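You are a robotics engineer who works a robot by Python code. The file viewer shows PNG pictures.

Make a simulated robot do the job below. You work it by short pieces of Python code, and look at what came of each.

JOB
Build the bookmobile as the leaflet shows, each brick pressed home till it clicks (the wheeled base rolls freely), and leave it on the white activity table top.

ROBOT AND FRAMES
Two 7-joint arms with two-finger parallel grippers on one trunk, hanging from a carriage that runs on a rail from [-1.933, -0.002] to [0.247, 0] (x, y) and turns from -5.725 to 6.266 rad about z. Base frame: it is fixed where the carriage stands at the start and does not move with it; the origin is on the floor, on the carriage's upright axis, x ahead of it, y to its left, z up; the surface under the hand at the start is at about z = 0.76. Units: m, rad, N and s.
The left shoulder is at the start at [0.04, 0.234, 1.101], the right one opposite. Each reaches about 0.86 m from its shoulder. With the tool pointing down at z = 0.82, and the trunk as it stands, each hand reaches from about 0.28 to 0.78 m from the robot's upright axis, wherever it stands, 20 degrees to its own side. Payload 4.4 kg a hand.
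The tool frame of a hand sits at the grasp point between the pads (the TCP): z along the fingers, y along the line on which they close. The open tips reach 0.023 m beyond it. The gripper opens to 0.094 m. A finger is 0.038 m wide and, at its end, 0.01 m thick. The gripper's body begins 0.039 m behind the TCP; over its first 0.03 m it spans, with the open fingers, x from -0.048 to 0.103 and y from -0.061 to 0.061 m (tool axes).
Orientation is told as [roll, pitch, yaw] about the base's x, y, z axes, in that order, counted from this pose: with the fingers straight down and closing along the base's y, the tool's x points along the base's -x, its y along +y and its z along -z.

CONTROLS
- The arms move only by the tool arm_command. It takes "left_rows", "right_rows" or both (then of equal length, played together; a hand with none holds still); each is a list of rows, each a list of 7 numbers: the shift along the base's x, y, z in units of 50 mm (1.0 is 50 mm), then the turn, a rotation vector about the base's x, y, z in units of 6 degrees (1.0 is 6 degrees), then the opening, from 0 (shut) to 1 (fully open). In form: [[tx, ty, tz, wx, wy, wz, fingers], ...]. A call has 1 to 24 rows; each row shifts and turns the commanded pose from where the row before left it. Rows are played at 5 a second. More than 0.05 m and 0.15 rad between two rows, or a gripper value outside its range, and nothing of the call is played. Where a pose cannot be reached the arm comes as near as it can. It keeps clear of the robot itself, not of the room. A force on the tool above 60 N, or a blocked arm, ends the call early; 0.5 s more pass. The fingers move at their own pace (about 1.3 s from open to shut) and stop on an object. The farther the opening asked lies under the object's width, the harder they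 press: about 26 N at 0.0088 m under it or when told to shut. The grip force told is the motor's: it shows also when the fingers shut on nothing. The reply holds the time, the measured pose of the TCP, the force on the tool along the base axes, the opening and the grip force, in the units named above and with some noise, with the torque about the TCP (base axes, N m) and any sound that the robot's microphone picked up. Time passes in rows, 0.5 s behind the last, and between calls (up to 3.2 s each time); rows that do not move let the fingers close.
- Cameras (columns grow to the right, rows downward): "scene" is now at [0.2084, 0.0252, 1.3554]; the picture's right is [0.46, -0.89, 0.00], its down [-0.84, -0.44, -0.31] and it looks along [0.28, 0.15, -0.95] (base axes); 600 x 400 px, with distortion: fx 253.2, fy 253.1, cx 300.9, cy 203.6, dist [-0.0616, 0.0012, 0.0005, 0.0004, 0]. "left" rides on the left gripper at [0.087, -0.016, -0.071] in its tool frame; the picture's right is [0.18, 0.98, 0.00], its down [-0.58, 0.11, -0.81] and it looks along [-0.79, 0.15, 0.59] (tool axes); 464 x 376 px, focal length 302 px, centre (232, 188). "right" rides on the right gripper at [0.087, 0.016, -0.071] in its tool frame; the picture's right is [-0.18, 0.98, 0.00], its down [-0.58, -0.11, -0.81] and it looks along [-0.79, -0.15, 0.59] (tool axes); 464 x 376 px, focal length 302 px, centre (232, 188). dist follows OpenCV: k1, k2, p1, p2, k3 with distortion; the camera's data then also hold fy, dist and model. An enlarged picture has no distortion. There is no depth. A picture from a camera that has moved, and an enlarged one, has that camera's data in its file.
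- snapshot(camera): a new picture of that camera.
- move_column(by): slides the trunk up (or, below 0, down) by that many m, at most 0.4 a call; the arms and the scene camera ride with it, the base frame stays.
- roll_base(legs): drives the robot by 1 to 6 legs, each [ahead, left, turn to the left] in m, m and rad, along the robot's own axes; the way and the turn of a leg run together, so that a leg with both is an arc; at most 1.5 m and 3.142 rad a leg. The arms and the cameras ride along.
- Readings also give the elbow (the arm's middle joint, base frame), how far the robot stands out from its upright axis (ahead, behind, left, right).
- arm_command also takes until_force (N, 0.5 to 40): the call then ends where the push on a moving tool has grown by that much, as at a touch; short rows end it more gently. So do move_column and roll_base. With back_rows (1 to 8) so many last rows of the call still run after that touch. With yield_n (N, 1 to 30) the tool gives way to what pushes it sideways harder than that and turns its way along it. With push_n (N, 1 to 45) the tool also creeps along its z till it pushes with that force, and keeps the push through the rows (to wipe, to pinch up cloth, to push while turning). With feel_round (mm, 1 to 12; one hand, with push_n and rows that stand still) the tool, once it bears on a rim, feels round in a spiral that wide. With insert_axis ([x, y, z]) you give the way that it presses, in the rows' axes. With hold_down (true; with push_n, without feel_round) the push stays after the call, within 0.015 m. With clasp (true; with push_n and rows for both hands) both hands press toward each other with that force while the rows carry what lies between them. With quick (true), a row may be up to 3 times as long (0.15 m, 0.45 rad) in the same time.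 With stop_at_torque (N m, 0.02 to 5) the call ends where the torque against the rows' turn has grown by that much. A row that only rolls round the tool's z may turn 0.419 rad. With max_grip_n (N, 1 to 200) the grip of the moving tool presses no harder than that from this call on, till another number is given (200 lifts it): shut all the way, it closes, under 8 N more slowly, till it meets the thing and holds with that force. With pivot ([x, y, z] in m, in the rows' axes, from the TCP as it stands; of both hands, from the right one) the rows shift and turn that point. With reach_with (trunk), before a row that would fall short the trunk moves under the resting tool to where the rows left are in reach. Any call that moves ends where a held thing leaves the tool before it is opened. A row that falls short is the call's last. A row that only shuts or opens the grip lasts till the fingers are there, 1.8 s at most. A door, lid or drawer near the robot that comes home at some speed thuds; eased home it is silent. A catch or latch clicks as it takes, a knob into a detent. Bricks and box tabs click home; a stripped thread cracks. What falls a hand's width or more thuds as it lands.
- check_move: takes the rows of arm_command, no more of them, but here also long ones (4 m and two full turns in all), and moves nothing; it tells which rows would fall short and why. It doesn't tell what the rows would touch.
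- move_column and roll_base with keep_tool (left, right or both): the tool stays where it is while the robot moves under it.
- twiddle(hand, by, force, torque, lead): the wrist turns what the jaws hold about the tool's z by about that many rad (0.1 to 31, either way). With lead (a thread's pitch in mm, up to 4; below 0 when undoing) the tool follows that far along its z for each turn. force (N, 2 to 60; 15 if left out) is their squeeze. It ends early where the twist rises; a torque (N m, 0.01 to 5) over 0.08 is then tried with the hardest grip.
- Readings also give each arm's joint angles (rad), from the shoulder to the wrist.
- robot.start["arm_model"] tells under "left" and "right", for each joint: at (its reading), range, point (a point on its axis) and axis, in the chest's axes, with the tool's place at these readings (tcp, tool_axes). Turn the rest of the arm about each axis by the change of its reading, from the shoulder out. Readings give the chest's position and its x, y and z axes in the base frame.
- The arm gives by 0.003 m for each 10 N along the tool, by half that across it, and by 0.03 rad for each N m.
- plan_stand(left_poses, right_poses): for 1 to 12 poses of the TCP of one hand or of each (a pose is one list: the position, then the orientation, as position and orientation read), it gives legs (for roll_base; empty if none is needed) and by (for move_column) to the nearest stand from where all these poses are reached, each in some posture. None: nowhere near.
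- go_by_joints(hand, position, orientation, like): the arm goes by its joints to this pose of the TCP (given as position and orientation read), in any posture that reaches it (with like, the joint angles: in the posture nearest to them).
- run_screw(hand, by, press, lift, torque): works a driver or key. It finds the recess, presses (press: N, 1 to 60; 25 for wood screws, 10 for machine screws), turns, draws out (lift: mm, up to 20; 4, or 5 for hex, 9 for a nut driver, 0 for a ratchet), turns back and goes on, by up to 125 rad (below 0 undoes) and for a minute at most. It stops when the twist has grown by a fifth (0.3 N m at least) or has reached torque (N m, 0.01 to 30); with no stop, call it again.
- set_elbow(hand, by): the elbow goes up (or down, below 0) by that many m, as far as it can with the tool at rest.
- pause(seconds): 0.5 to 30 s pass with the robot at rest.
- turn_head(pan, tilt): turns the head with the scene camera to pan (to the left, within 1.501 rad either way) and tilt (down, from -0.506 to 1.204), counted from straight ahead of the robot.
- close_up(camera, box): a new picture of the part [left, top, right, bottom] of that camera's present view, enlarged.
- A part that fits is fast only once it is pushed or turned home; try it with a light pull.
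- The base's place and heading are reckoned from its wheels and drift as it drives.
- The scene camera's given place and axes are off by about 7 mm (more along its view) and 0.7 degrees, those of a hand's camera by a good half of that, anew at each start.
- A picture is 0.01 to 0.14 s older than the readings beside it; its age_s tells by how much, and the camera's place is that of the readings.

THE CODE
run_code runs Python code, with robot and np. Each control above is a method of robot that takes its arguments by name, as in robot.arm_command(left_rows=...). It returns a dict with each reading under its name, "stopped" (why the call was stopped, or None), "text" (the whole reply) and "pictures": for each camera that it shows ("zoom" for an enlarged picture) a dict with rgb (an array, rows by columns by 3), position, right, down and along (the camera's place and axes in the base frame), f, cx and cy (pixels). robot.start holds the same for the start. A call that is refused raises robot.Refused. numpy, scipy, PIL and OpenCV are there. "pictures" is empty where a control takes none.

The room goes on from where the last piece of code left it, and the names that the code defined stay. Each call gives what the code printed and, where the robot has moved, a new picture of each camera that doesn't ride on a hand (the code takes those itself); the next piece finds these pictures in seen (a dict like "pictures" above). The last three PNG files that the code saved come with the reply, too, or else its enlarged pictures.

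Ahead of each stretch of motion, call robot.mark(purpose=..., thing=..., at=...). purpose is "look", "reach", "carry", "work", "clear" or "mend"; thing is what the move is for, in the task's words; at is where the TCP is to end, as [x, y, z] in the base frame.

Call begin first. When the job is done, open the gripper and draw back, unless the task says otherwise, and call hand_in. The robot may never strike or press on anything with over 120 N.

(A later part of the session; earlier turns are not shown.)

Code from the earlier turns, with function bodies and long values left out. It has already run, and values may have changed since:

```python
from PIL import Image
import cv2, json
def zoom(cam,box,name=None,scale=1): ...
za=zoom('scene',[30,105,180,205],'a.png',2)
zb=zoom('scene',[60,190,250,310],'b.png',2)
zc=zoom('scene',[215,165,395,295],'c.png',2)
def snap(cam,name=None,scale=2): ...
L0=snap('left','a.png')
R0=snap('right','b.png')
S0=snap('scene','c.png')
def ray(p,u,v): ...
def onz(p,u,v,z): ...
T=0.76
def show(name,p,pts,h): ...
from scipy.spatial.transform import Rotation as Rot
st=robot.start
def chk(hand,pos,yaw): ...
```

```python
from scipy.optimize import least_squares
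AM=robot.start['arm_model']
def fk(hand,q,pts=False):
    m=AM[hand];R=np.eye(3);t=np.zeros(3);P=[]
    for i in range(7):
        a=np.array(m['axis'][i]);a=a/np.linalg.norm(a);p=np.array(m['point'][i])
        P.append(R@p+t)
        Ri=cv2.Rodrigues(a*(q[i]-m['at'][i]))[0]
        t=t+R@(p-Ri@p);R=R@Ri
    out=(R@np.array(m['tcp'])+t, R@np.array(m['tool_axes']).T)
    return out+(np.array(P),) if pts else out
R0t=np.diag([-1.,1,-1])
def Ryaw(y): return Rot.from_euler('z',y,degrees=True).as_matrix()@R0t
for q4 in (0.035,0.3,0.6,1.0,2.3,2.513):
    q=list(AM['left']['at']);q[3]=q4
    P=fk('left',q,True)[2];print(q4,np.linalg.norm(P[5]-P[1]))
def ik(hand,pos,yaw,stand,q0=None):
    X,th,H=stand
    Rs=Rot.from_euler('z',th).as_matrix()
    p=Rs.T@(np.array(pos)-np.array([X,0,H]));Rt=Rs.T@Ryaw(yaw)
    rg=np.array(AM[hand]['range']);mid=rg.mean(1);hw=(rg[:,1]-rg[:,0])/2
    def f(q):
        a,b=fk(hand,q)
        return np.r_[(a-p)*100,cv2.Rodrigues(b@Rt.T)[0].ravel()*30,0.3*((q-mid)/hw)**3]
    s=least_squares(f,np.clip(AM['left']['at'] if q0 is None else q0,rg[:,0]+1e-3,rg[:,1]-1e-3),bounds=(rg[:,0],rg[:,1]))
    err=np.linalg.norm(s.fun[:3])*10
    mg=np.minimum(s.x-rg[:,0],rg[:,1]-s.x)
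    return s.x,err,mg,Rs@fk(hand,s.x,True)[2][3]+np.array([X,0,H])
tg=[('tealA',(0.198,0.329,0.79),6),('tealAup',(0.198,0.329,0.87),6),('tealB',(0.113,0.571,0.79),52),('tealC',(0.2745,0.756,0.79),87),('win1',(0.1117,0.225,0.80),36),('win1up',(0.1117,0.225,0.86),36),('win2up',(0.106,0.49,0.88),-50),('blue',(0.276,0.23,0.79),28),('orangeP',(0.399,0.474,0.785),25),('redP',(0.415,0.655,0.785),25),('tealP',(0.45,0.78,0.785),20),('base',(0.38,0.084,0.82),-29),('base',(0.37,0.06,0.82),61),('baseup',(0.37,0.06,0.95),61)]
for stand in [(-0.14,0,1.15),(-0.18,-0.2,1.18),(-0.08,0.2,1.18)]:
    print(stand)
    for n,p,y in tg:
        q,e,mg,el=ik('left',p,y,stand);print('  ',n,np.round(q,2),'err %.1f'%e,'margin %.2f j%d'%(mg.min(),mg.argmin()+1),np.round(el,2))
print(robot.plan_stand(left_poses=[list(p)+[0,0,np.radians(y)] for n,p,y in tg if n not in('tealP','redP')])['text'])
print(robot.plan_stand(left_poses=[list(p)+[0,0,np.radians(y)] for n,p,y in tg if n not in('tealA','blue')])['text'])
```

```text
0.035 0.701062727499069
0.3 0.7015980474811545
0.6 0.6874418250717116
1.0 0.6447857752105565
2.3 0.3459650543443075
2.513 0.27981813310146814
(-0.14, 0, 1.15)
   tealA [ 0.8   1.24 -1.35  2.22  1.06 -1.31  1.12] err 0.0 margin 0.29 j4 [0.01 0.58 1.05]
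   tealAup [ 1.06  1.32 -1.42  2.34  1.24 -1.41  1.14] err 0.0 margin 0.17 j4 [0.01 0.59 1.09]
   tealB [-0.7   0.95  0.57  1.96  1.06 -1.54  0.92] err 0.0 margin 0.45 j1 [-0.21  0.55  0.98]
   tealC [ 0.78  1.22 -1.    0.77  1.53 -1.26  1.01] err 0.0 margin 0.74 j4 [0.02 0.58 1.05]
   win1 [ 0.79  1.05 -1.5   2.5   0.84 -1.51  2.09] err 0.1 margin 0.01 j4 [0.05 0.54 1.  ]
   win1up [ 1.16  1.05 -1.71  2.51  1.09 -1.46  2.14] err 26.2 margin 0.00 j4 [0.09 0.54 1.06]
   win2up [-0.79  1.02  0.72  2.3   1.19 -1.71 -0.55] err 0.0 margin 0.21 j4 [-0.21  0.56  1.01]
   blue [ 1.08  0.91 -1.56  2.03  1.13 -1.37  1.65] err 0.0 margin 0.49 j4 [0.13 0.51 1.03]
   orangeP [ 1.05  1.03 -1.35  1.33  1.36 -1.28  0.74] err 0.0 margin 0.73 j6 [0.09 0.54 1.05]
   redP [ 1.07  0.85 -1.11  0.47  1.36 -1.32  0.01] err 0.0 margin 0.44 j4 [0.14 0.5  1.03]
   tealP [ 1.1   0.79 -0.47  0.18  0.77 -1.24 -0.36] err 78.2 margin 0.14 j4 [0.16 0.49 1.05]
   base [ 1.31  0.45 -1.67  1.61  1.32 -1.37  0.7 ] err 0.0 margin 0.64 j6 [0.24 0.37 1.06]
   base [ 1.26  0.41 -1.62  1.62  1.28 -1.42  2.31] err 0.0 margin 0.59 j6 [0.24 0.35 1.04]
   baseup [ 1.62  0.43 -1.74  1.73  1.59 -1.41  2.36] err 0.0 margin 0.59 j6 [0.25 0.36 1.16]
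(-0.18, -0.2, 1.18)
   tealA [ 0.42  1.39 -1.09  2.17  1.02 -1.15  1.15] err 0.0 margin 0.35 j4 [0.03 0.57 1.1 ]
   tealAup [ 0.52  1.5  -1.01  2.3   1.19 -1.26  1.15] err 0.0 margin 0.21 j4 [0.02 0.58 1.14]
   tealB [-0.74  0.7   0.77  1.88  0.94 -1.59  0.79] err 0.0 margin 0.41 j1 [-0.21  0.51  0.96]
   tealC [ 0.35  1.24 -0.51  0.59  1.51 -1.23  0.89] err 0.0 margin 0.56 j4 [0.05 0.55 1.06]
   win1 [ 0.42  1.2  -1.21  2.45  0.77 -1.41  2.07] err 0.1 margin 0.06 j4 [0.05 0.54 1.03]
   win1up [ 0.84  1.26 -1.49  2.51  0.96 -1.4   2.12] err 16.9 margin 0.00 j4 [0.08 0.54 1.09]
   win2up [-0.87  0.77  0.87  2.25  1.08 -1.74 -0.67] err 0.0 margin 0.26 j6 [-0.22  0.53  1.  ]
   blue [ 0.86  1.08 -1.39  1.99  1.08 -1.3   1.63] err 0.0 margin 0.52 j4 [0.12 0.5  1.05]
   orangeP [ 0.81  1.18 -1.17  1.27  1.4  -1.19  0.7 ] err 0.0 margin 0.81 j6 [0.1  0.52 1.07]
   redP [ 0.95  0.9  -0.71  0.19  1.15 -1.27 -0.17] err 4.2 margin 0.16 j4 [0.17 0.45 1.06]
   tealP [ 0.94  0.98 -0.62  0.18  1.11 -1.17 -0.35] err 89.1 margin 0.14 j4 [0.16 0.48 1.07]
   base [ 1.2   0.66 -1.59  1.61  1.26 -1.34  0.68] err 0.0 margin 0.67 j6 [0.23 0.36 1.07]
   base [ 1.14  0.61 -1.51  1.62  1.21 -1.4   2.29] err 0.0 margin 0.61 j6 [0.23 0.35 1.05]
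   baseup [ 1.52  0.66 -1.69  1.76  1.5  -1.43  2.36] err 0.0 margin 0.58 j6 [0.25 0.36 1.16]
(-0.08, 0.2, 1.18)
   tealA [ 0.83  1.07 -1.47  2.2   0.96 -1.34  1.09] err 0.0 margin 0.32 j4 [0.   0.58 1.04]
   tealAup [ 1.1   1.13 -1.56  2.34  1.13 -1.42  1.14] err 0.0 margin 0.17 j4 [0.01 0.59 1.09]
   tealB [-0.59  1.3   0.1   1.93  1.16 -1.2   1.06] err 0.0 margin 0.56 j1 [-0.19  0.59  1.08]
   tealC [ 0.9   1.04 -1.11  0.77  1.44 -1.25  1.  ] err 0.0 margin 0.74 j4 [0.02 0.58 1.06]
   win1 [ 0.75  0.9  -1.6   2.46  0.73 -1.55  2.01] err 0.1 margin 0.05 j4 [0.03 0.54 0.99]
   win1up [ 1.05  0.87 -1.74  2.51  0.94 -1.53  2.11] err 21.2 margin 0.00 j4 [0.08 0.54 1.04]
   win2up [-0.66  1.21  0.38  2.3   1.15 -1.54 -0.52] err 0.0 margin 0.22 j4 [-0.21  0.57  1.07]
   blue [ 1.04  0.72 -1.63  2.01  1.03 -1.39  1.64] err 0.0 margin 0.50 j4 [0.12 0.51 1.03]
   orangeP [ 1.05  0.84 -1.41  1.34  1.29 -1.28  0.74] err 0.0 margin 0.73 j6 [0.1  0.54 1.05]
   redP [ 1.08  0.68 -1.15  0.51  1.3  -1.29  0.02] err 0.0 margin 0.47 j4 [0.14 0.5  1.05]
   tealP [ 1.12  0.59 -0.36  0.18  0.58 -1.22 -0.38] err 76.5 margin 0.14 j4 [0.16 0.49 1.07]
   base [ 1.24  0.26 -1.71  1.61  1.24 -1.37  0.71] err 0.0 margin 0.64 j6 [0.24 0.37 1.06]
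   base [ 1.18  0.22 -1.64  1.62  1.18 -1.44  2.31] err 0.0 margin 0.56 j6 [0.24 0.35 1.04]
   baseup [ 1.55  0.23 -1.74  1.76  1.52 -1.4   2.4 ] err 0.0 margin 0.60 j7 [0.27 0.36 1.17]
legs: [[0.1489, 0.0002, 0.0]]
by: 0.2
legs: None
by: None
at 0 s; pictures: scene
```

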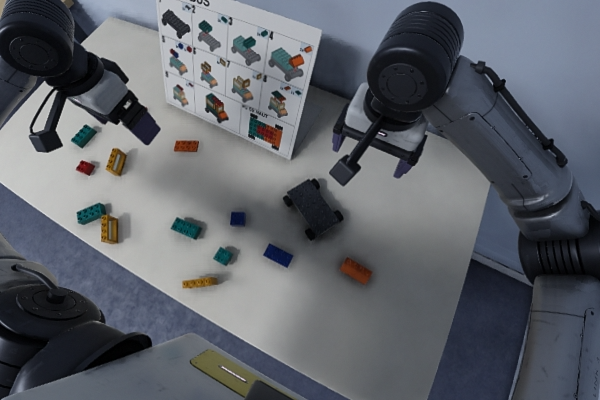

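```python
def proj(p,P):
    P=np.atleast_2d(P)-np.array(p['position'])
    z=P@np.array(p['along']);x=P@np.array(p['right'])/z;y=P@np.array(p['down'])/z
    if 'dist' in p:
        k1,k2,p1,p2,k3=p['dist'];r2=x*x+y*y;s=1+k1*r2+k2*r2*r2
        x,y=x*s+2*p1*x*y+p2*(r2+2*x*x),y*s+p1*(r2+2*y*y)+2*p2*x*y
    return np.c_[p['f']*x+p['cx'],p.get('fy',p['f'])*y+p['cy']]
def zoomat(cam,full,P,k):
    H,W=full['rgb'].shape[:2]
    u,v=proj(full,P)[0];w=W/k;h=H/k
    l=np.clip(u-w/2,0,W-w);t=np.clip(v-h/2,0,H-h)
    return zoom(cam,[int(l),int(t),int(l+w),int(t+h)])
def gam(rgb,g=0.6): return (255*(rgb/255.)**g).astype(np.uint8)
def save(rgb,name,scale=2,g=1):
    im=Image.fromarray(gam(rgb,g));im.resize((int(im.width*scale),int(im.height*scale)),Image.LANCZOS).save(name)
rough=dict(base=(0.3814,0.0839,-119.2),blue=(0.2758,0.2301,-62.5),teal22=(0.1847,0.2138,-90),tealA=(0.1983,0.3289,-83.6),tealB=(0.1127,0.5711,-38.1),tealC=(0.2745,0.756,-2.6),red=(0.2017,0.678,-79.4),win1=(0.1117,0.2249,-54.1),win2=(0.1063,0.4905,40.1),win3=(0.2551,0.5974,24.3),orangeP=(0.3991,0.4739,114.6),slope=(0.296,-0.0684,175.4),blue24=(0.245,0.1024,-89.1))
Z0={n:zoomat('scene',S0,[v[0],v[1],0.78],6) for n,v in rough.items()}
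save(Z0['base']['rgb'],'a.png',2,0.55);save(Z0['win3']['rgb'],'b.png',2,0.8);save(Z0['orangeP']['rgb'],'c.png',2,0.8)
print({k:v for k,v in Z0['base'].items() if k!='rgb'})
```

```text
{'position': array([0.2084, 0.0252, 1.3554]), 'right': array([ 0.4618, -0.887 ,  0.    ]), 'down': array([-0.842 , -0.4384, -0.3143]), 'along': array([ 0.2788,  0.1452, -0.9493]), 'f': 1511.1, 'cx': 233.0, 'cy': 177.3, 'age_s': 0.117}
at 0 s; pictures: a.png, b.png, c.png
```

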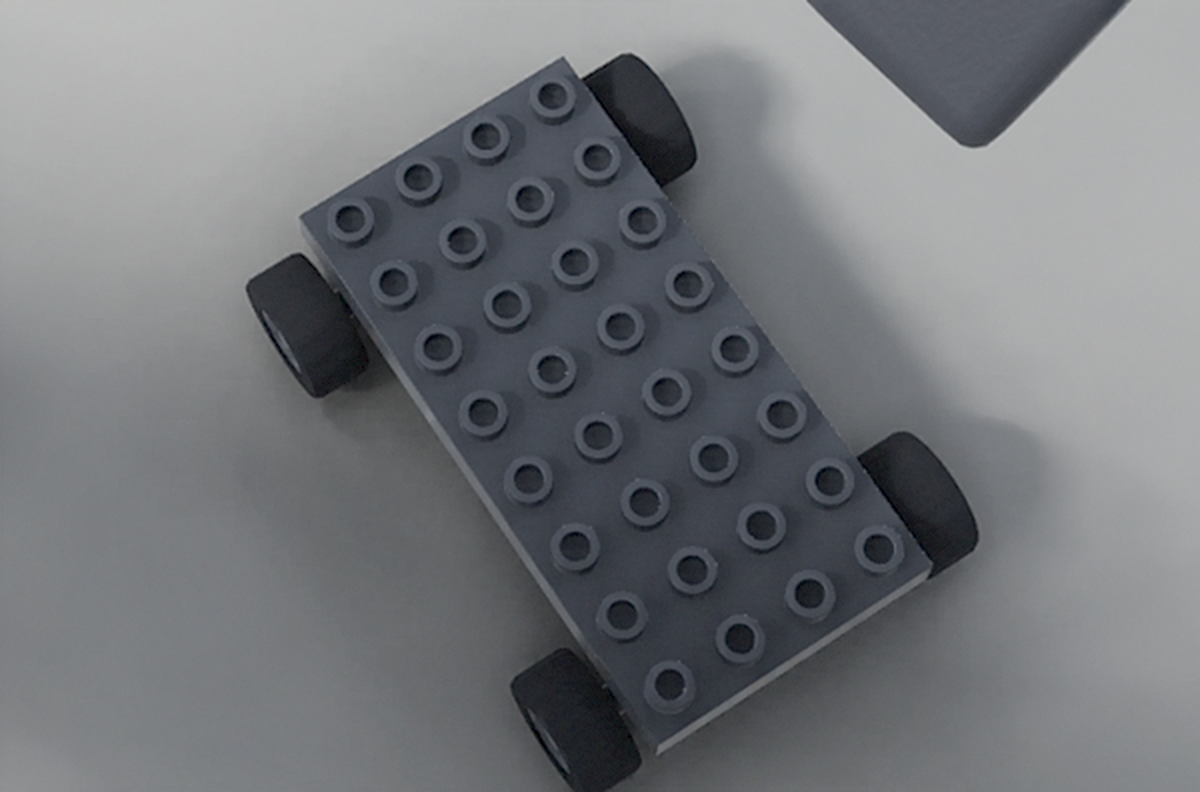

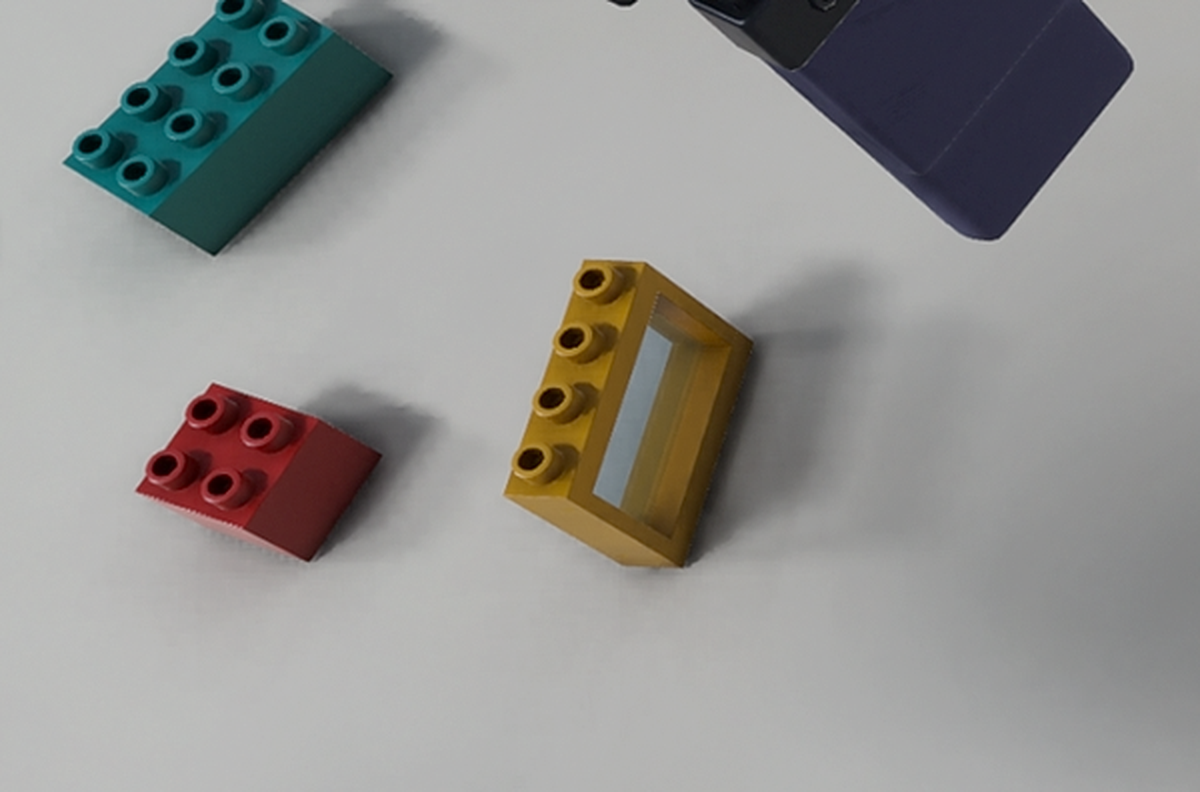

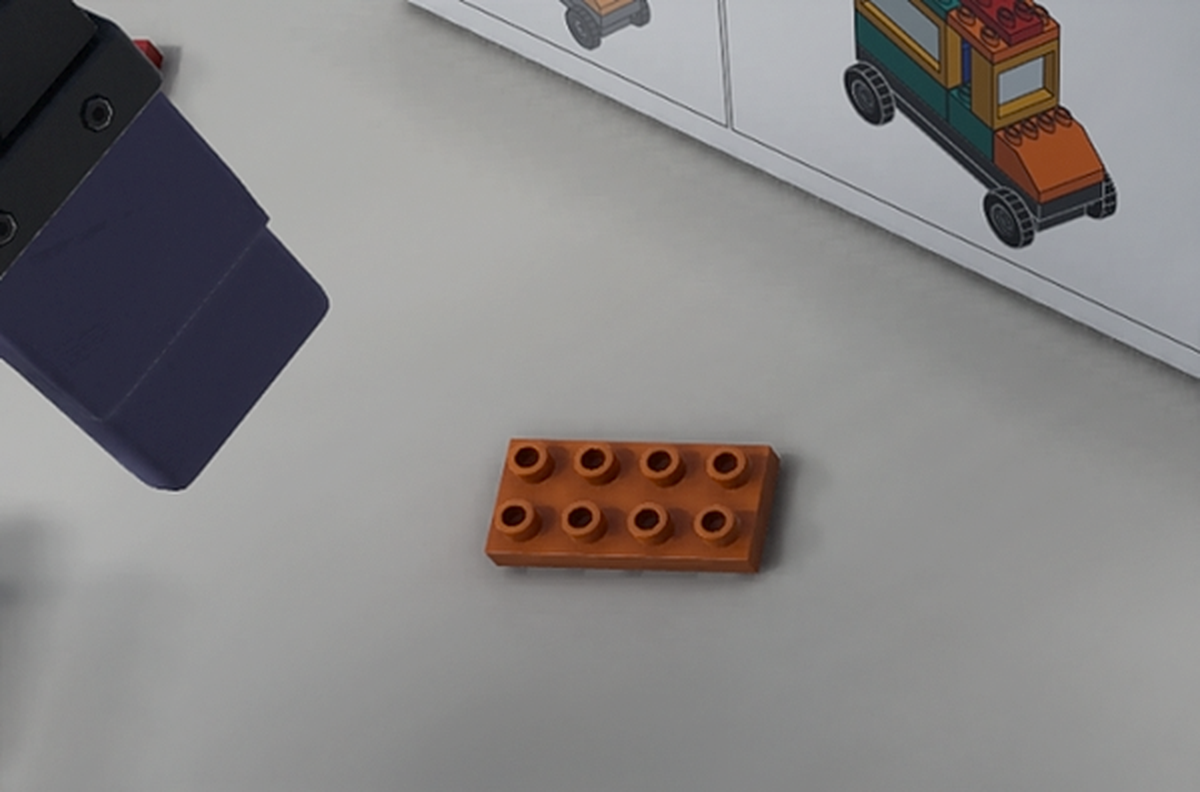

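```python
from scipy.ndimage import map_coordinates, gaussian_filter
PIT=0.016
SH=dict(ro=0.0047,ri=0.0029,sh=0.0045,gap=0.0001)
def blk(nx,ny,h,cx=0,cy=0,z0=0,kind='b'): return dict(nx=nx,ny=ny,h=h,cx=cx,cy=cy,z0=z0,kind=kind)
def studs(b):
    S=[(b['cx']+(i-(b['nx']-1)/2)*PIT,b['cy']+(j-(b['ny']-1)/2)*PIT,b['z0']+b['h']) for i in range(b['nx']) for j in range(b['ny']) if not(b['kind']=='s' and i==1)]
    return np.array(S)
def samples(blocks,sh=None,nc=16,step=0.002):
    sh=sh or SH;P=[];Tn=[];K=[]
    a=(np.arange(nc)+.5)*2*np.pi/nc;c=np.c_[np.cos(a),np.sin(a),0*a];t=np.c_[-np.sin(a),np.cos(a),0*a]
    for b in blocks:
        for s in studs(b):
            s=s+[0,0,sh['sh']]
            P+=[s+c*sh['ri'],s+c*sh['ro']];Tn+=[t,t];K+=[np.zeros(nc),np.ones(nc)]
        hx=b['nx']*PIT/2-sh['gap'];hy=b['ny']*PIT/2-sh['gap'];o=np.array([b['cx'],b['cy'],b['z0']]);h=b['h']
        E=[]
        if b['kind']=='s':
            lip=sh.get('lip',0.004)
            prof=[(-hx,0),(hx,0),(hx,lip),(0,h),(-hx,h)];nn=[16,2,10,8,8]
        else: prof=[(-hx,0),(hx,0),(hx,h),(-hx,h)];nv=b.get('nv',6);nn=[b['nx']*8,nv,b['nx']*8,nv]
        for i,(x,z) in enumerate(prof):
            x2,z2=prof[(i+1)%len(prof)]
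            E.append(((x,-hy,z),(x,hy,z),b['ny']*8))
            for y in(-hy,hy):E.append(((x,y,z),(x2,y,z2),nn[i]))
        for A,B,n in E:
            A=np.array(A);B=np.array(B);s=((np.arange(n)+.5)/n)[:,None]
            P.append(o+A+(B-A)*s);Tn.append(np.tile((B-A)/np.linalg.norm(B-A),(n,1)));K.append(np.full(n,3 if (A[2]==0 and B[2]==0) else 2))
    return np.vstack(P),np.vstack(Tn),np.concatenate(K)
def hitbox(P,C,lo,hi,extra=None):
    D=C-P;D=np.where(np.abs(D)<1e-12,1e-12,D)
    t1=(lo-P)/D;t2=(hi-P)/D
    tn=np.minimum(t1,t2).max(1);tf=np.maximum(t1,t2).min(1)
    if extra is not None:
        n,d=extra;dn=D@n;tt=(d-P@n)/dn
        tn=np.where(dn<0,np.maximum(tn,tt),tn);tf=np.where(dn>0,np.minimum(tf,tt),tf)
    return (tf>np.maximum(tn,0))&(tn<1)
def visible(blocks,P,C,e=0.00004):
    vis=np.ones(len(P),bool);D=C-P
    for b in blocks:
        hx=b['nx']*PIT/2-SH['gap'];hy=b['ny']*PIT/2-SH['gap']
        ex=None
        if b['kind']=='s':
            n=np.array([b['h']-SH.get('lip',0.004),0,hx]);n/=np.linalg.norm(n);ex=(n,n@np.array([b['cx'],0,b['z0']+b['h']])-e)
        vis&=~hitbox(P,C,np.array([b['cx']-hx+e,b['cy']-hy+e,b['z0']+e]),np.array([b['cx']+hx-e,b['cy']+hy-e,b['z0']+b['h']-e]),ex)
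        for s in studs(b):
            q=P[:,:2]-s[:2];d=D[:,:2];A=(d*d).sum(1);B=(q*d).sum(1);Cc=(q*q).sum(1)-(SH['ro']+0.0002)**2
            disc=B*B-A*Cc;ok=disc>0;sq=np.sqrt(np.maximum(disc,0));t1=(-B-sq)/A;t2=(-B+sq)/A
            z1=(s[2]-P[:,2])/D[:,2];z2=(s[2]+SH['sh']-e-P[:,2])/D[:,2]
            tn=np.maximum(np.maximum(t1,np.minimum(z1,z2)),0);tf=np.minimum(t2,np.maximum(z1,z2))
            vis&=~(ok&(tf>tn))
    return vis
def prep(p,sig=0.8):
    key='_im%.1f'%sig
    if key not in p: p[key]=gaussian_filter(np.sqrt(p['rgb'].astype(np.float32)+4),(sig,sig,0))
    return p[key]
def samp(im,uv):
    uv=uv.astype(np.float32)
    return cv2.remap(im,uv[...,0]-PIXOFF,uv[...,1]-PIXOFF,cv2.INTER_LINEAR,borderMode=cv2.BORDER_REPLICATE)
PIXOFF=np.float32(0.5)
def viewpts(p,blocks,R,t,P,Tn,occ=None,mg=4):
    C=R.T@(np.array(p['position'])-t);W=P@R.T+t
    uv=proj(p,W);H,Wd=p['rgb'].shape[:2]
    ok=(uv[:,0]>mg)&(uv[:,0]<Wd-mg)&(uv[:,1]>mg)&(uv[:,1]<H-mg)
    ok[ok]=visible(blocks,P[ok],C)
    if occ is not None: ok&=~occ(W,np.array(p['position']))
    idx=np.where(ok)[0];uv=uv[idx]
    d=proj(p,W[idx]+1e-4*Tn[idx]@R.T)-uv;d/=np.linalg.norm(d,axis=1)[:,None]+1e-12
    return idx,uv,np.c_[-d[:,1],d[:,0]]
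def match(p,idx,uv,n,K,rng,thr=0.12):
    im=prep(p);s=np.arange(-rng-1,rng+1.01,0.5)
    v=samp(im,uv[:,None,:]+s[None,:,None]*n[:,None,:])
    g=v[:,2:]-v[:,:-2];s=s[1:-1];m=np.linalg.norm(g,axis=2)
    m=np.where((K[idx]==0)[:,None]&(g.sum(2)<0),0,m)  # holes are darker inside
    loc=np.zeros_like(m,bool);loc[:,1:-1]=(m[:,1:-1]>=m[:,:-2])&(m[:,1:-1]>=m[:,2:])
    sc=np.sqrt(m)*loc*np.exp(-0.5*(s/(rng*0.8))**2);j=np.clip(sc.argmax(1),1,len(s)-2);i=np.arange(len(j))
    a,b,c=m[i,j-1],m[i,j],m[i,j+1];off=s[j]+0.5*np.clip(0.5*(a-c)/(a-2*b+c-1e-9),-1,1)
    ok=(b>thr)&(sc.max(1)>0)
    return idx[ok],(uv+off[:,None]*n)[ok],n[ok],np.clip(b[ok]/0.6,0.2,1)
def coarse(p,blocks,R,t,rng,occ=None,yaws=(0,),axis=None):
    P,Tn,K=samples(blocks);im=prep(p,1.6);gy,gx=np.gradient(im,axis=(0,1));best=(-1,)
    for dy in yaws:
        Ry=R@Rot.from_euler('z',dy,degrees=True).as_matrix()
        idx,uv,n=viewpts(p,blocks,Ry,t,P,Tn,occ)
        if len(idx)>400: sel=np.random.RandomState(0).choice(len(idx),400,replace=False);idx,uv,n=idx[sel],uv[sel],n[sel]
        g=np.arange(-rng,rng+1,2.);Sft=np.stack(np.meshgrid(g,g),-1).reshape(-1,2)
        q=uv[None]+Sft[:,None]
        G=samp(gx,q)*n[None,:,0,None]+samp(gy,q)*n[None,:,1,None]
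        m=np.linalg.norm(G,axis=2);m=np.where((K[idx]==0)[None]&(G.sum(2)<0),0,m)
        sc=np.sqrt(m).mean(1)
        if sc.max()>best[0]: best=(sc.max(),Sft[sc.argmax()],Ry,P[idx].mean(0))
    _,sf,Ry,c=best;cw=Ry@c+t;u=proj(p,cw)[0]+sf;d=ray(p,*u);o=np.array(p['position']);nz=R[:,2]
    return Ry,t+(o+d*((cw-o)@nz)/(d@nz)-cw)
def fit(pics,blocks,R,t,dof='xyzw',rngs=(6,4,3,2,2),occ=None,kinds=(0,1,2,3),ret=False):
    P,Tn,K=samples(blocks);free=[i for i,c in enumerate('xyzabw') if c in dof]
    for rng in rngs:
        M=[]
        for p in pics:
            idx,uv,n=viewpts(p,blocks,R,t,P,Tn,occ);k=np.isin(K[idx],kinds)
            if k.sum()>3: M.append((p,)+match(p,idx[k],uv[k],n[k],K,rng))
        def pose(x):
            y=np.zeros(6);y[free]=x;return R@cv2.Rodrigues(y[3:]*0.02)[0],t+R@y[:3]*1e-3
        def f(x):
            R2,t2=pose(x)
            return np.concatenate([w*((proj(p,P[i]@R2.T+t2)-q)*n).sum(1) for p,i,q,n,w in M])
        s=least_squares(f,np.zeros(len(free)),loss='cauchy',f_scale=max(0.4,rng/5));R,t=pose(s.x)
    info=dict(n=len(s.fun),med=float(np.median(np.abs(s.fun))),inl=float((np.abs(s.fun)<0.7).mean()))
    if ret: info['M']=M;info['P']=P;info['K']=K
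    return R,t,info
def overlay(p,items,name=None,scale=2,g=0.7,occ=None,crop=True):
    im=cv2.resize(gam(p['rgb'],g),None,fx=scale,fy=scale,interpolation=cv2.INTER_CUBIC);U=[]
    for it in items:
        blocks,R,t=it[:3];oc=it[3] if len(it)>3 else occ
        P,Tn,K=samples(blocks);idx,uv,n=viewpts(p,blocks,R,t,P,Tn,oc);U.append(uv*scale)
        for u in uv: cv2.circle(im,(int((u[0]*scale-.5)*16),int((u[1]*scale-.5)*16)),14,(255,60,255),-1,cv2.LINE_AA,4)
    U=np.vstack(U)
    if crop and len(U):
        lo=np.maximum(U.min(0)-40,0).astype(int);hi=(U.max(0)+40).astype(int);im=im[lo[1]:hi[1],lo[0]:hi[0]]
    if name: Image.fromarray(im).save(name)
    return im
def tile(ims,name,w=400,h=300,cols=3):
    rows=-(-len(ims)//cols);o=np.zeros((rows*h,cols*w,3),np.uint8)
    for i,im in enumerate(ims):
        s=min(w/im.shape[1],h/im.shape[0]);im=cv2.resize(im,(int(im.shape[1]*s),int(im.shape[0]*s)),interpolation=cv2.INTER_AREA)
        o[i//cols*h:i//cols*h+im.shape[0],i%cols*w:i%cols*w+im.shape[1]]=im
    Image.fromarray(o).save(name)
Rz=lambda d: Rot.from_euler('z',d,degrees=True).as_matrix()
yawof=lambda R: np.degrees(np.arctan2(R[1,0],R[0,0]))
HB=0.0192;HP=0.0064;HW=0.0384
MOD=dict(base=[blk(8,4,0.0096,z0=-0.0096)],blue=[blk(2,2,HB)],teal22=[blk(2,2,HB)],red=[blk(2,2,HB)],slope=[blk(2,4,HB,kind='s')],orangeP=[blk(4,2,HP)],redP=[blk(4,2,HP)],tealP=[blk(4,4,HP)])
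for n in('tealA','tealB','tealC','blue24'):MOD[n]=[blk(4,2,HB)]
for n in('win1','win2','win3'):MOD[n]=[blk(4,1,HW)]
F0={};ims=[]
for n,v in rough.items():
    R,t=Rz(v[2]),np.array([v[0],v[1],T+(0.031 if n=='base' else 0)])
    R,t=coarse(Z0[n],MOD[n],R,t,16)
    R,t,i=fit([Z0[n]],MOD[n],R,t,'xyw',kinds=(0,1,2));R,t,i=fit([Z0[n]],MOD[n],R,t,'xyzw',kinds=(0,1,2))
    F0[n]=(R,t);print(n,t,round(yawof(R),2),i);ims.append(overlay(Z0[n],[(MOD[n],R,t)]))
tile([ims[i] for i in (0,1,3,4,5,6,8,9,10)],'a.png',400,330)
tile([ims[i] for i in (7,11,12)],'b.png',400,330)
```

```text
base [0.3808 0.0835 0.7915] -119.27 {'n': 1230, 'med': 0.22713520185757, 'inl': 0.9447154471544715}
blue [0.2763 0.2323 0.7523] -63.51 {'n': 210, 'med': 0.21189395465704364, 'inl': 0.9571428571428572}
teal22 [0.1842 0.2164 0.7506] -90.72 {'n': 209, 'med': 0.26808879196571733, 'inl': 0.9330143540669856}
tealA [0.1979 0.3325 0.752 ] -84.16 {'n': 369, 'med': 0.25317999597690943, 'inl': 0.8509485094850948}
tealB [0.1106 0.5816 0.7483] -38.14 {'n': 361, 'med': 0.198162826685905, 'inl': 0.9085872576177285}
tealC [0.276  0.7728 0.7465] -2.79 {'n': 350, 'med': 0.2847392823342623, 'inl': 0.8371428571428572}
red [0.2016 0.6963 0.7434] -81.59 {'n': 200, 'med': 0.19082599438461628, 'inl': 0.875}
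win1 [0.1107 0.2272 0.7542] -54.08 {'n': 225, 'med': 0.3224102660633598, 'inl': 0.7822222222222223}
win2 [0.1045 0.4979 0.7512] 40.49 {'n': 213, 'med': 0.273418434641757, 'inl': 0.8028169014084507}
win3 [0.2562 0.6091 0.7488] 24.36 {'n': 207, 'med': 0.2792161325115654, 'inl': 0.7777777777777778}
orangeP [0.4015 0.4808 0.7508] 115.68 {'n': 171, 'med': 0.23286643451483263, 'inl': 0.8713450292397661}
slope [ 0.2951 -0.0681  0.7626] 176.14 {'n': 269, 'med': 0.47247140822827954, 'inl': 0.7695167286245354}
blue24 [0.2459 0.1042 0.7441] -89.07 {'n': 367, 'med': 0.27417515389162195, 'inl': 0.9291553133514986}
at 0 s; pictures: a.png, b.png
```

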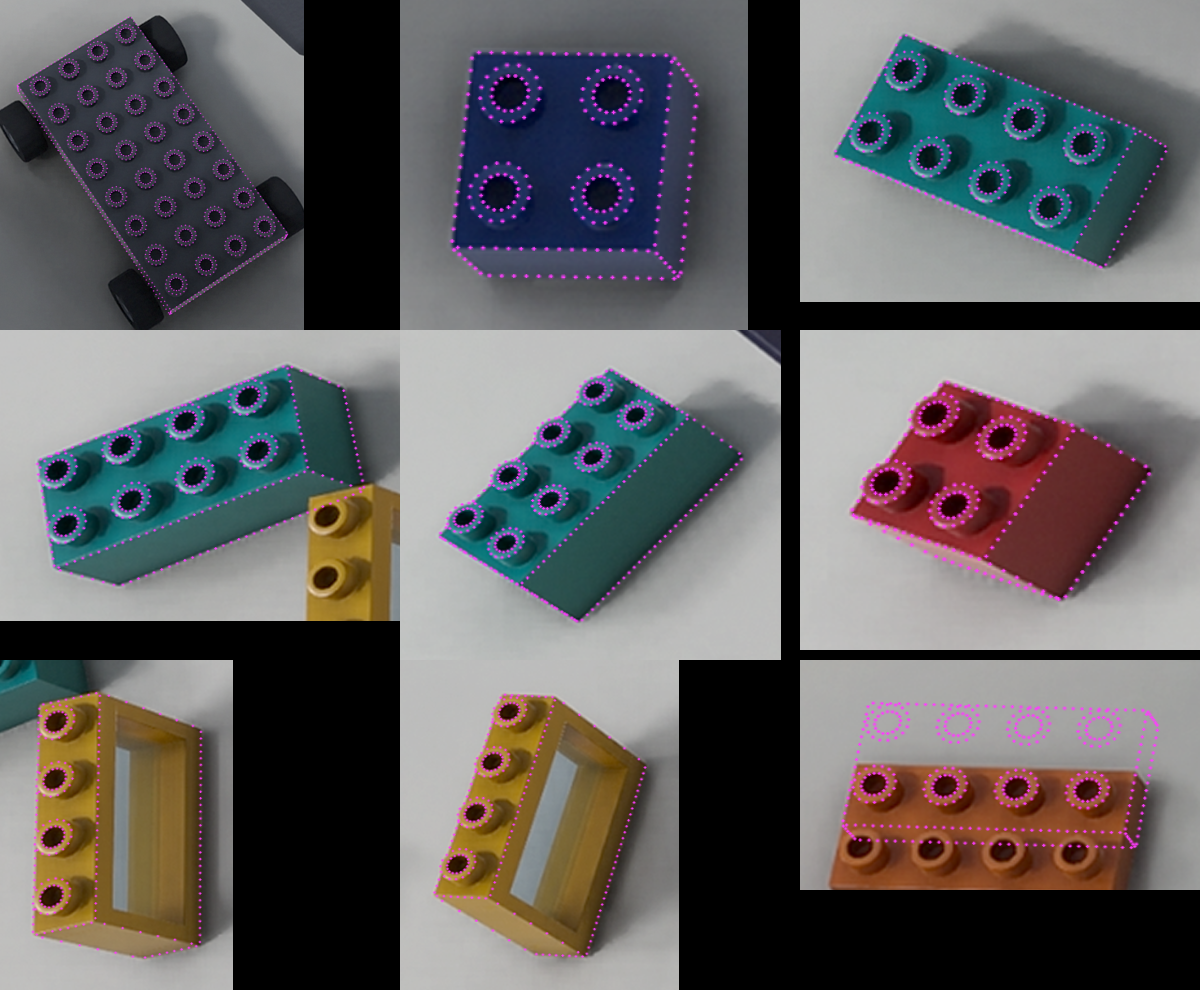

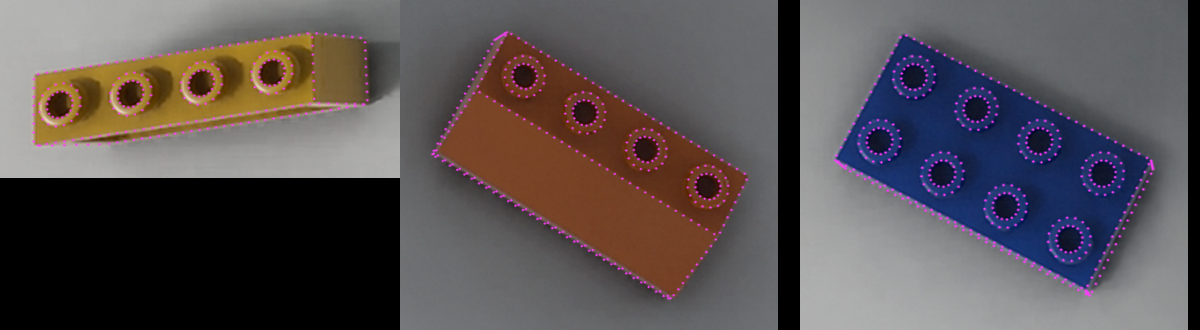

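```python
robot.mark(purpose='reach',thing='first teal 2x4 brick',at=[0.198,0.33,0.79])
r=robot.roll_base(legs=[[-0.16,0,0]])
print(r['text']);LAST=r
st=r
for n,h,pos,yaw in [('tealA','left',(0.198,0.329,0.79),6),('tealB','left',(0.113,0.575,0.79),52),('tealC','left',(0.2745,0.765,0.79),87),
  ('win1','right',(0.1117,0.225,0.80),36),('win2','left',(0.106,0.49,0.80),-50),('blue','right',(0.276,0.23,0.79),28),('slope','right',(0.296,-0.069,0.79),-5),('park','right',(0.26,-0.2,0.86),-5),
  ('base','left',(0.38,0.084,0.82),-29),('base','left',(0.38,0.084,0.82),61),('base','right',(0.36,0.05,0.82),61)]:
    print(n,h,yaw,chk(h,pos,yaw))
```

```text
clock: 1.8
left_position: [0.1611, 0.4218, 1.0142]
left_orientation: [0.001, 0.002, 0.009]
left_contact_force: [-0.4, 0.0, -0.8]
left_torque: [-0.02, -0.03, -0.02]
left_opening: 0.0941
left_grasp_force: 0.1
left_joint angles: [0.194, 1.41, 0.169, 2.306, 1.702, -1.948, 0.761]
left_elbow: [-0.0777, 0.6067, 1.0543]
right_position: [0.2916, 0.0256, 1.0131]
right_orientation: [0.001, 0.0, 0.008]
right_contact_force: [-0.2, -0.3, -0.7]
right_torque: [0.03, 0.0, 0.02]
right_opening: 0.0938
right_grasp_force: 0.0
right_joint angles: [1.374, 0.178, -1.124, 1.791, 1.456, -2.011, 1.543]
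right_elbow: [0.2546, -0.27, 1.0381]
trunk travel left (down, up): [-0.238, 0.532]
robot x, y, heading: [-0.1517, -0.0007, 0.01]
stands out: [0.498, 0.094, 0.682, 0.339]
chest position: [-0.1566, 0.0, 1.1007]
chest axes: [[1.0, 0.0098, -0.0008], [-0.0098, 1.0, 0.0], [0.0008, 0.0, 1.0]]
head pan, tilt: [0.48, 1.251]
tealA left 6 every row is in reach
tealB left 52 every row is in reach
tealC left 87 every row is in reach
win1 right 36 every row is in reach
win2 left -50 every row is in reach
blue right 28 every row is in reach
slope right -5 every row is in reach
park right -5 every row is in reach
base left -29 every row is in reach
base left 61 every row is in reach
base right 61 every row is in reach
at 2 s; pictures: scene
```

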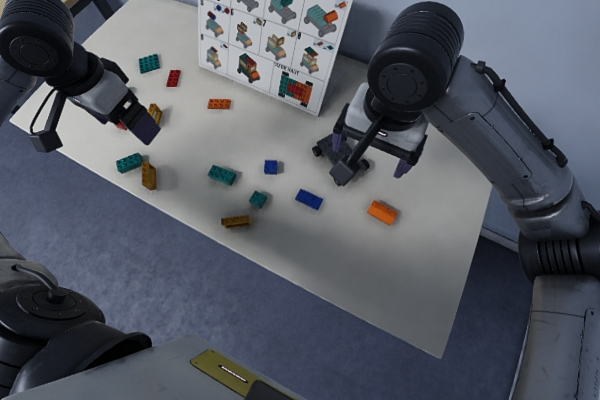

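```python
S1=snap('scene');L1=snap('left','a.png');R1=snap('right','b.png')
print({k:v for k,v in S1.items() if k!='rgb'})
z=zoomat('scene',S1,[0.43,0.72,0.77],5);save(z['rgb'],'c.png');zP=z
```

```text
{'position': array([0.0528, 0.0267, 1.3552]), 'right': array([ 0.4705, -0.8824, -0.0004]), 'down': array([-0.8379, -0.4467, -0.3136]), 'along': array([ 0.2766,  0.1479, -0.9495]), 'f': 253.2, 'cx': 300.9, 'cy': 203.6, 'fy': 253.1, 'dist': array([-0.0616,  0.0012,  0.0005,  0.0004,  0.    ]), 'model': 'radial', 'age_s': 0.137}
at 2 s; pictures: a.png, b.png, c.png
```

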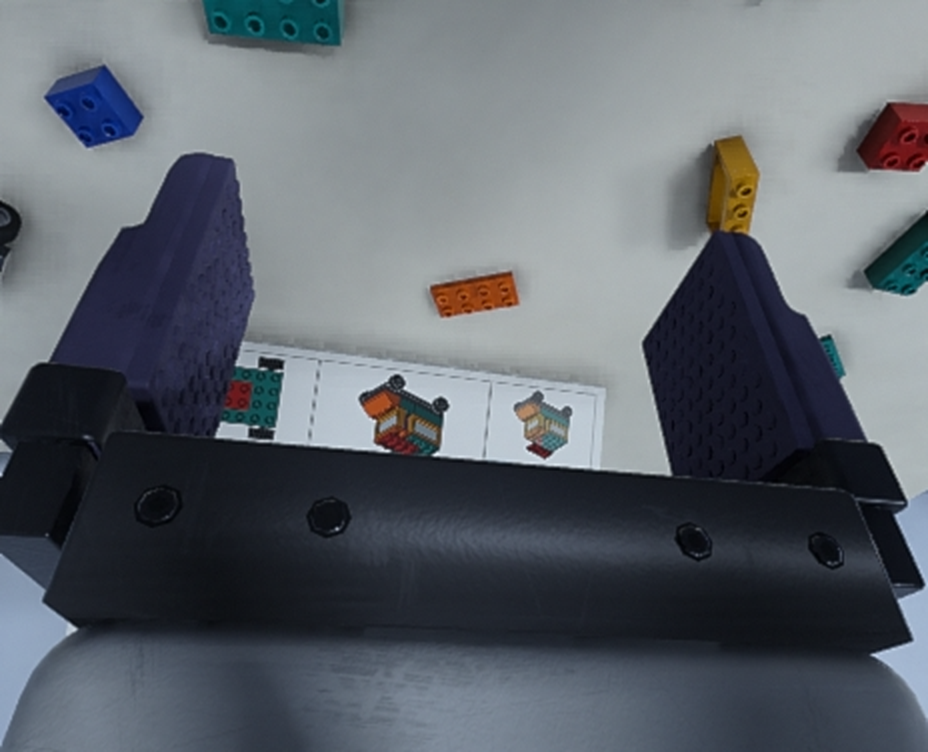

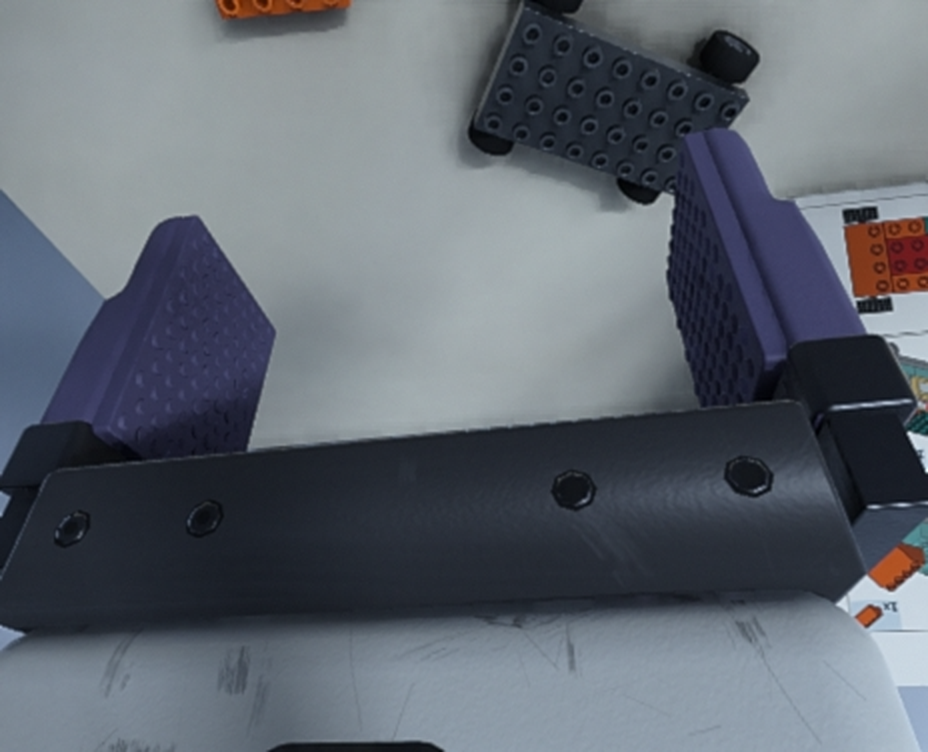

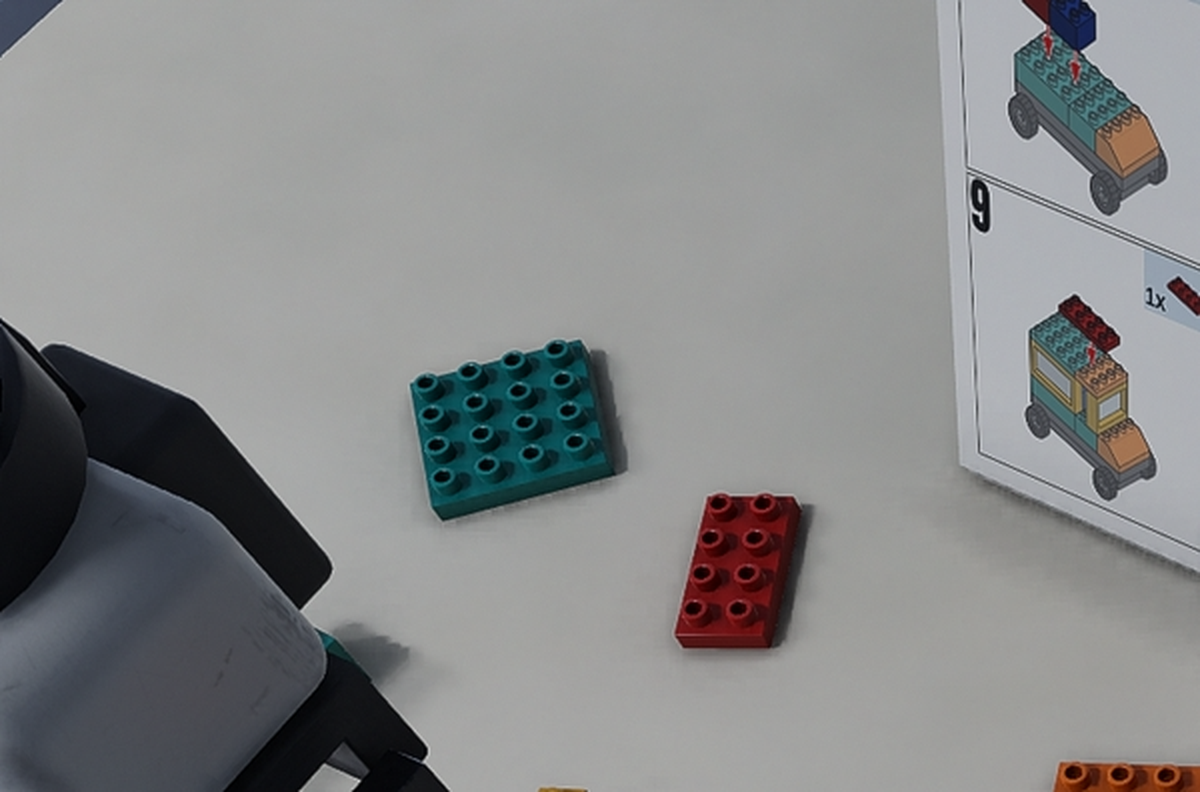

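```python
show('tealP',zP,[(443,476),(577,439),(557,348),(425,383)],0.011)
show('redP',zP,[(694,606),(720,501),(764,501),(740,606)],0.011)
def mosaic(cam,k=3,rows=(0,260),cols=(0,464)):
    w=464//k;h=376//k;out=[]
    nx=int(np.ceil((cols[1]-cols[0])/w-0.05));ny=int(np.ceil((rows[1]-rows[0])/h-0.1))
    for j in range(max(ny,1)):
        for i in range(max(nx,1)):
            l=int(min(cols[0]+i*w,464-w));t=int(min(rows[0]+j*h,376-h));out.append(zoom(cam,[l,t,l+w,t+h]))
    return out
import time
t0=time.time()
rough['tealP']=tuple(np.mean([onz(zP,u/2,v/2,T+.011) for u,v in [(443,476),(577,439),(557,348),(425,383)]],0)[:2])+(0,)
rough['redP']=tuple(np.mean([onz(zP,u/2,v/2,T+.011) for u,v in [(694,606),(720,501),(764,501),(740,606)]],0)[:2])+(0,)
Z1={n:zoomat('scene',S1,[v[0],v[1],0.78],6) for n,v in rough.items() if n not in('tealC','red','win3','base')}
ZL1={n:zoomat('left',L1,[rough[n][0],rough[n][1],0.775],4) for n in('tealA','blue','orangeP','win3','red')}
ZR1={n:zoomat('right',R1,[rough[n][0],rough[n][1],0.785],k) for n,k in(('base',3),('slope',4))}
print(time.time()-t0,{k:(v if k!='rgb' else v.shape) for k,v in ZL1['blue'].items()})
tile([gam(p['rgb'],.8) for p in list(ZL1.values())+[ZR1['base']]],'a.png',464,376)
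```

```text
tealP [0.4128 0.7674 0.771 ] len 0.0478 ang -40.9
redP [0.3992 0.6542 0.771 ] len 0.0469 ang 26.5
18.662676334381104 {'position': array([0.0729, 0.4049, 1.0852]), 'right': array([-0.1923,  0.9814,  0.0007]), 'down': array([0.5822, 0.1136, 0.805 ]), 'along': array([ 0.79  ,  0.1553, -0.5932]), 'f': 1209.2, 'cx': 928.0, 'cy': 752.0, 'age_s': 0.119, 'rgb': (376, 464, 3)}
at 2 s; pictures: a.png
```

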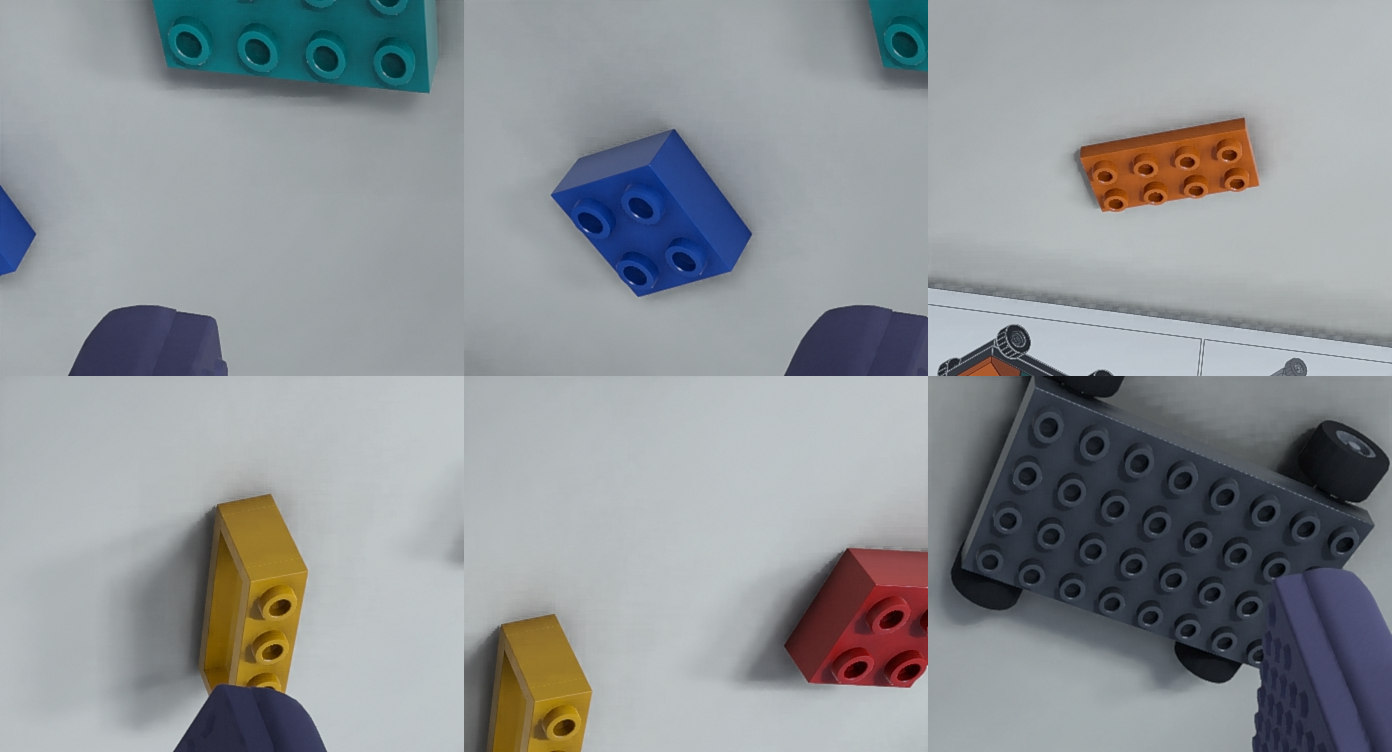

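```python
MOD['base']=[blk(8,4,0.0064,z0=-0.0064)];MOD['blue24']=[blk(4,2,HP)]
rough['tealP']=rough['tealP'][:2]+(-40.9,);rough['redP']=rough['redP'][:2]+(26.5,)
rough['orangeP']=(0.386,0.468,115.5)
def fit0(p,n,rng=30,dof='xyzw',v=None,z=None,occ=None):
    v=v or rough[n];R,t=Rz(v[2]),np.array([v[0],v[1],(z or T)+(0.031 if n=='base' else 0)])
    R,t=coarse(p,MOD[n],R,t,rng,occ=occ)
    R,t,i=fit([p],MOD[n],R,t,'xyw',kinds=(0,1,2),occ=occ);t0=t
    R,t,i=fit([p],MOD[n],R,t,dof,kinds=(0,1,2),occ=occ)
    print(n,t0[:2],t,round(yawof(R),2),i);return R,t
ims=[];F1={};FL1={};FR1={}
print('scene0');F0['orangeP']=fit0(Z0['orangeP'],'orangeP');F0['blue24']=fit0(Z0['blue24'],'blue24')
print('scene1')
for n,p in Z1.items(): F1[n]=fit0(p,n)
print('left')
for n,p in ZL1.items(): FL1[n]=fit0(p,n,50);ims.append(overlay(p,[(MOD[n],)+FL1[n]]))
print('right')
for n,p in ZR1.items(): FR1[n]=fit0(p,n,24);ims.append(overlay(p,[(MOD[n],)+FR1[n]]))
for n in('tealP','slope'):ims.append(overlay(Z1[n],[(MOD[n],)+F1[n]]))
tile(ims,'a.png',400,330)
```

```text
scene0
orangeP [0.3842 0.4671] [0.3871 0.4742 0.7505] 115.58 {'n': 366, 'med': 0.1825360515441232, 'inl': 0.9644808743169399}
blue24 [0.2457 0.1038] [0.2459 0.1042 0.7567] -89.08 {'n': 370, 'med': 0.26566426868491066, 'inl': 0.9297297297297298}
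scene1
blue [0.2735 0.2319] [0.2767 0.2348 0.7518] -63.21 {'n': 210, 'med': 0.2041705710080341, 'inl': 0.9380952380952381}
teal22 [0.1827 0.2156] [0.1843 0.2178 0.7532] -90.67 {'n': 210, 'med': 0.22420671878147894, 'inl': 0.9285714285714286}
tealA [0.1957 0.3305] [0.1978 0.3349 0.7519] -83.98 {'n': 370, 'med': 0.25415141637655947, 'inl': 0.8729729729729729}
tealB [0.1095 0.5725] [0.1107 0.5834 0.7486] -38.14 {'n': 358, 'med': 0.27616062482093817, 'inl': 0.8994413407821229}
win1 [0.1099 0.2274] [0.1105 0.2294 0.7543] -53.89 {'n': 225, 'med': 0.2864529592867529, 'inl': 0.8844444444444445}
win2 [0.1033 0.4926] [0.1042 0.5011 0.75  ] 40.61 {'n': 225, 'med': 0.2836242726870371, 'inl': 0.8755555555555555}
orangeP [0.3811 0.4692] [0.3866 0.4766 0.7501] 115.76 {'n': 358, 'med': 0.19109985802752777, 'inl': 0.9553072625698324}
slope [ 0.2948 -0.0662] [ 0.2945 -0.0661  0.7605] 176.29 {'n': 237, 'med': 0.28596981521477205, 'inl': 0.869198312236287}
blue24 [0.2443 0.1061] [0.2452 0.1065 0.7571] -88.82 {'n': 370, 'med': 0.20059925276106239, 'inl': 0.9162162162162162}
tealP [0.4122 0.7673] [0.4215 0.7861 0.7451] -42.39 {'n': 634, 'med': 0.27796397393170275, 'inl': 0.8675078864353313}
redP [0.3983 0.6541] [0.4066 0.6693 0.7458] 27.03 {'n': 356, 'med': 0.24469414974453363, 'inl': 0.8904494382022472}
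left
tealA [0.2035 0.3393] [0.2066 0.3386 0.7532] -84.72 {'n': 66, 'med': 0.2773705476494156, 'inl': 0.7272727272727273}
blue [0.2866 0.2402] [0.2934 0.2352 0.7499] -64.14 {'n': 113, 'med': 0.38425501008053314, 'inl': 0.6371681415929203}
orangeP [0.3978 0.4778] [0.405  0.4793 0.7532] 114.84 {'n': 354, 'med': 0.2716814350233441, 'inl': 0.8954802259887006}
win3 [0.2562 0.6029] [0.2615 0.6085 0.7519] 23.9 {'n': 135, 'med': 0.318833809670879, 'inl': 0.8962962962962963}
red [0.2153 0.6846] [0.2213 0.6964 0.7471] -81.29 {'n': 96, 'med': 0.5810253918341295, 'inl': 0.6041666666666666}
right
base [0.3879 0.0842] [0.3902 0.0848 0.7872] -120.13 {'n': 1147, 'med': 0.21262844059673652, 'inl': 0.9075850043591979}
slope [ 0.3014 -0.0632] [ 0.3041 -0.0661  0.7526] 175.09 {'n': 86, 'med': 0.15631123943472935, 'inl': 0.9651162790697675}
at 2 s; pictures: a.png
```

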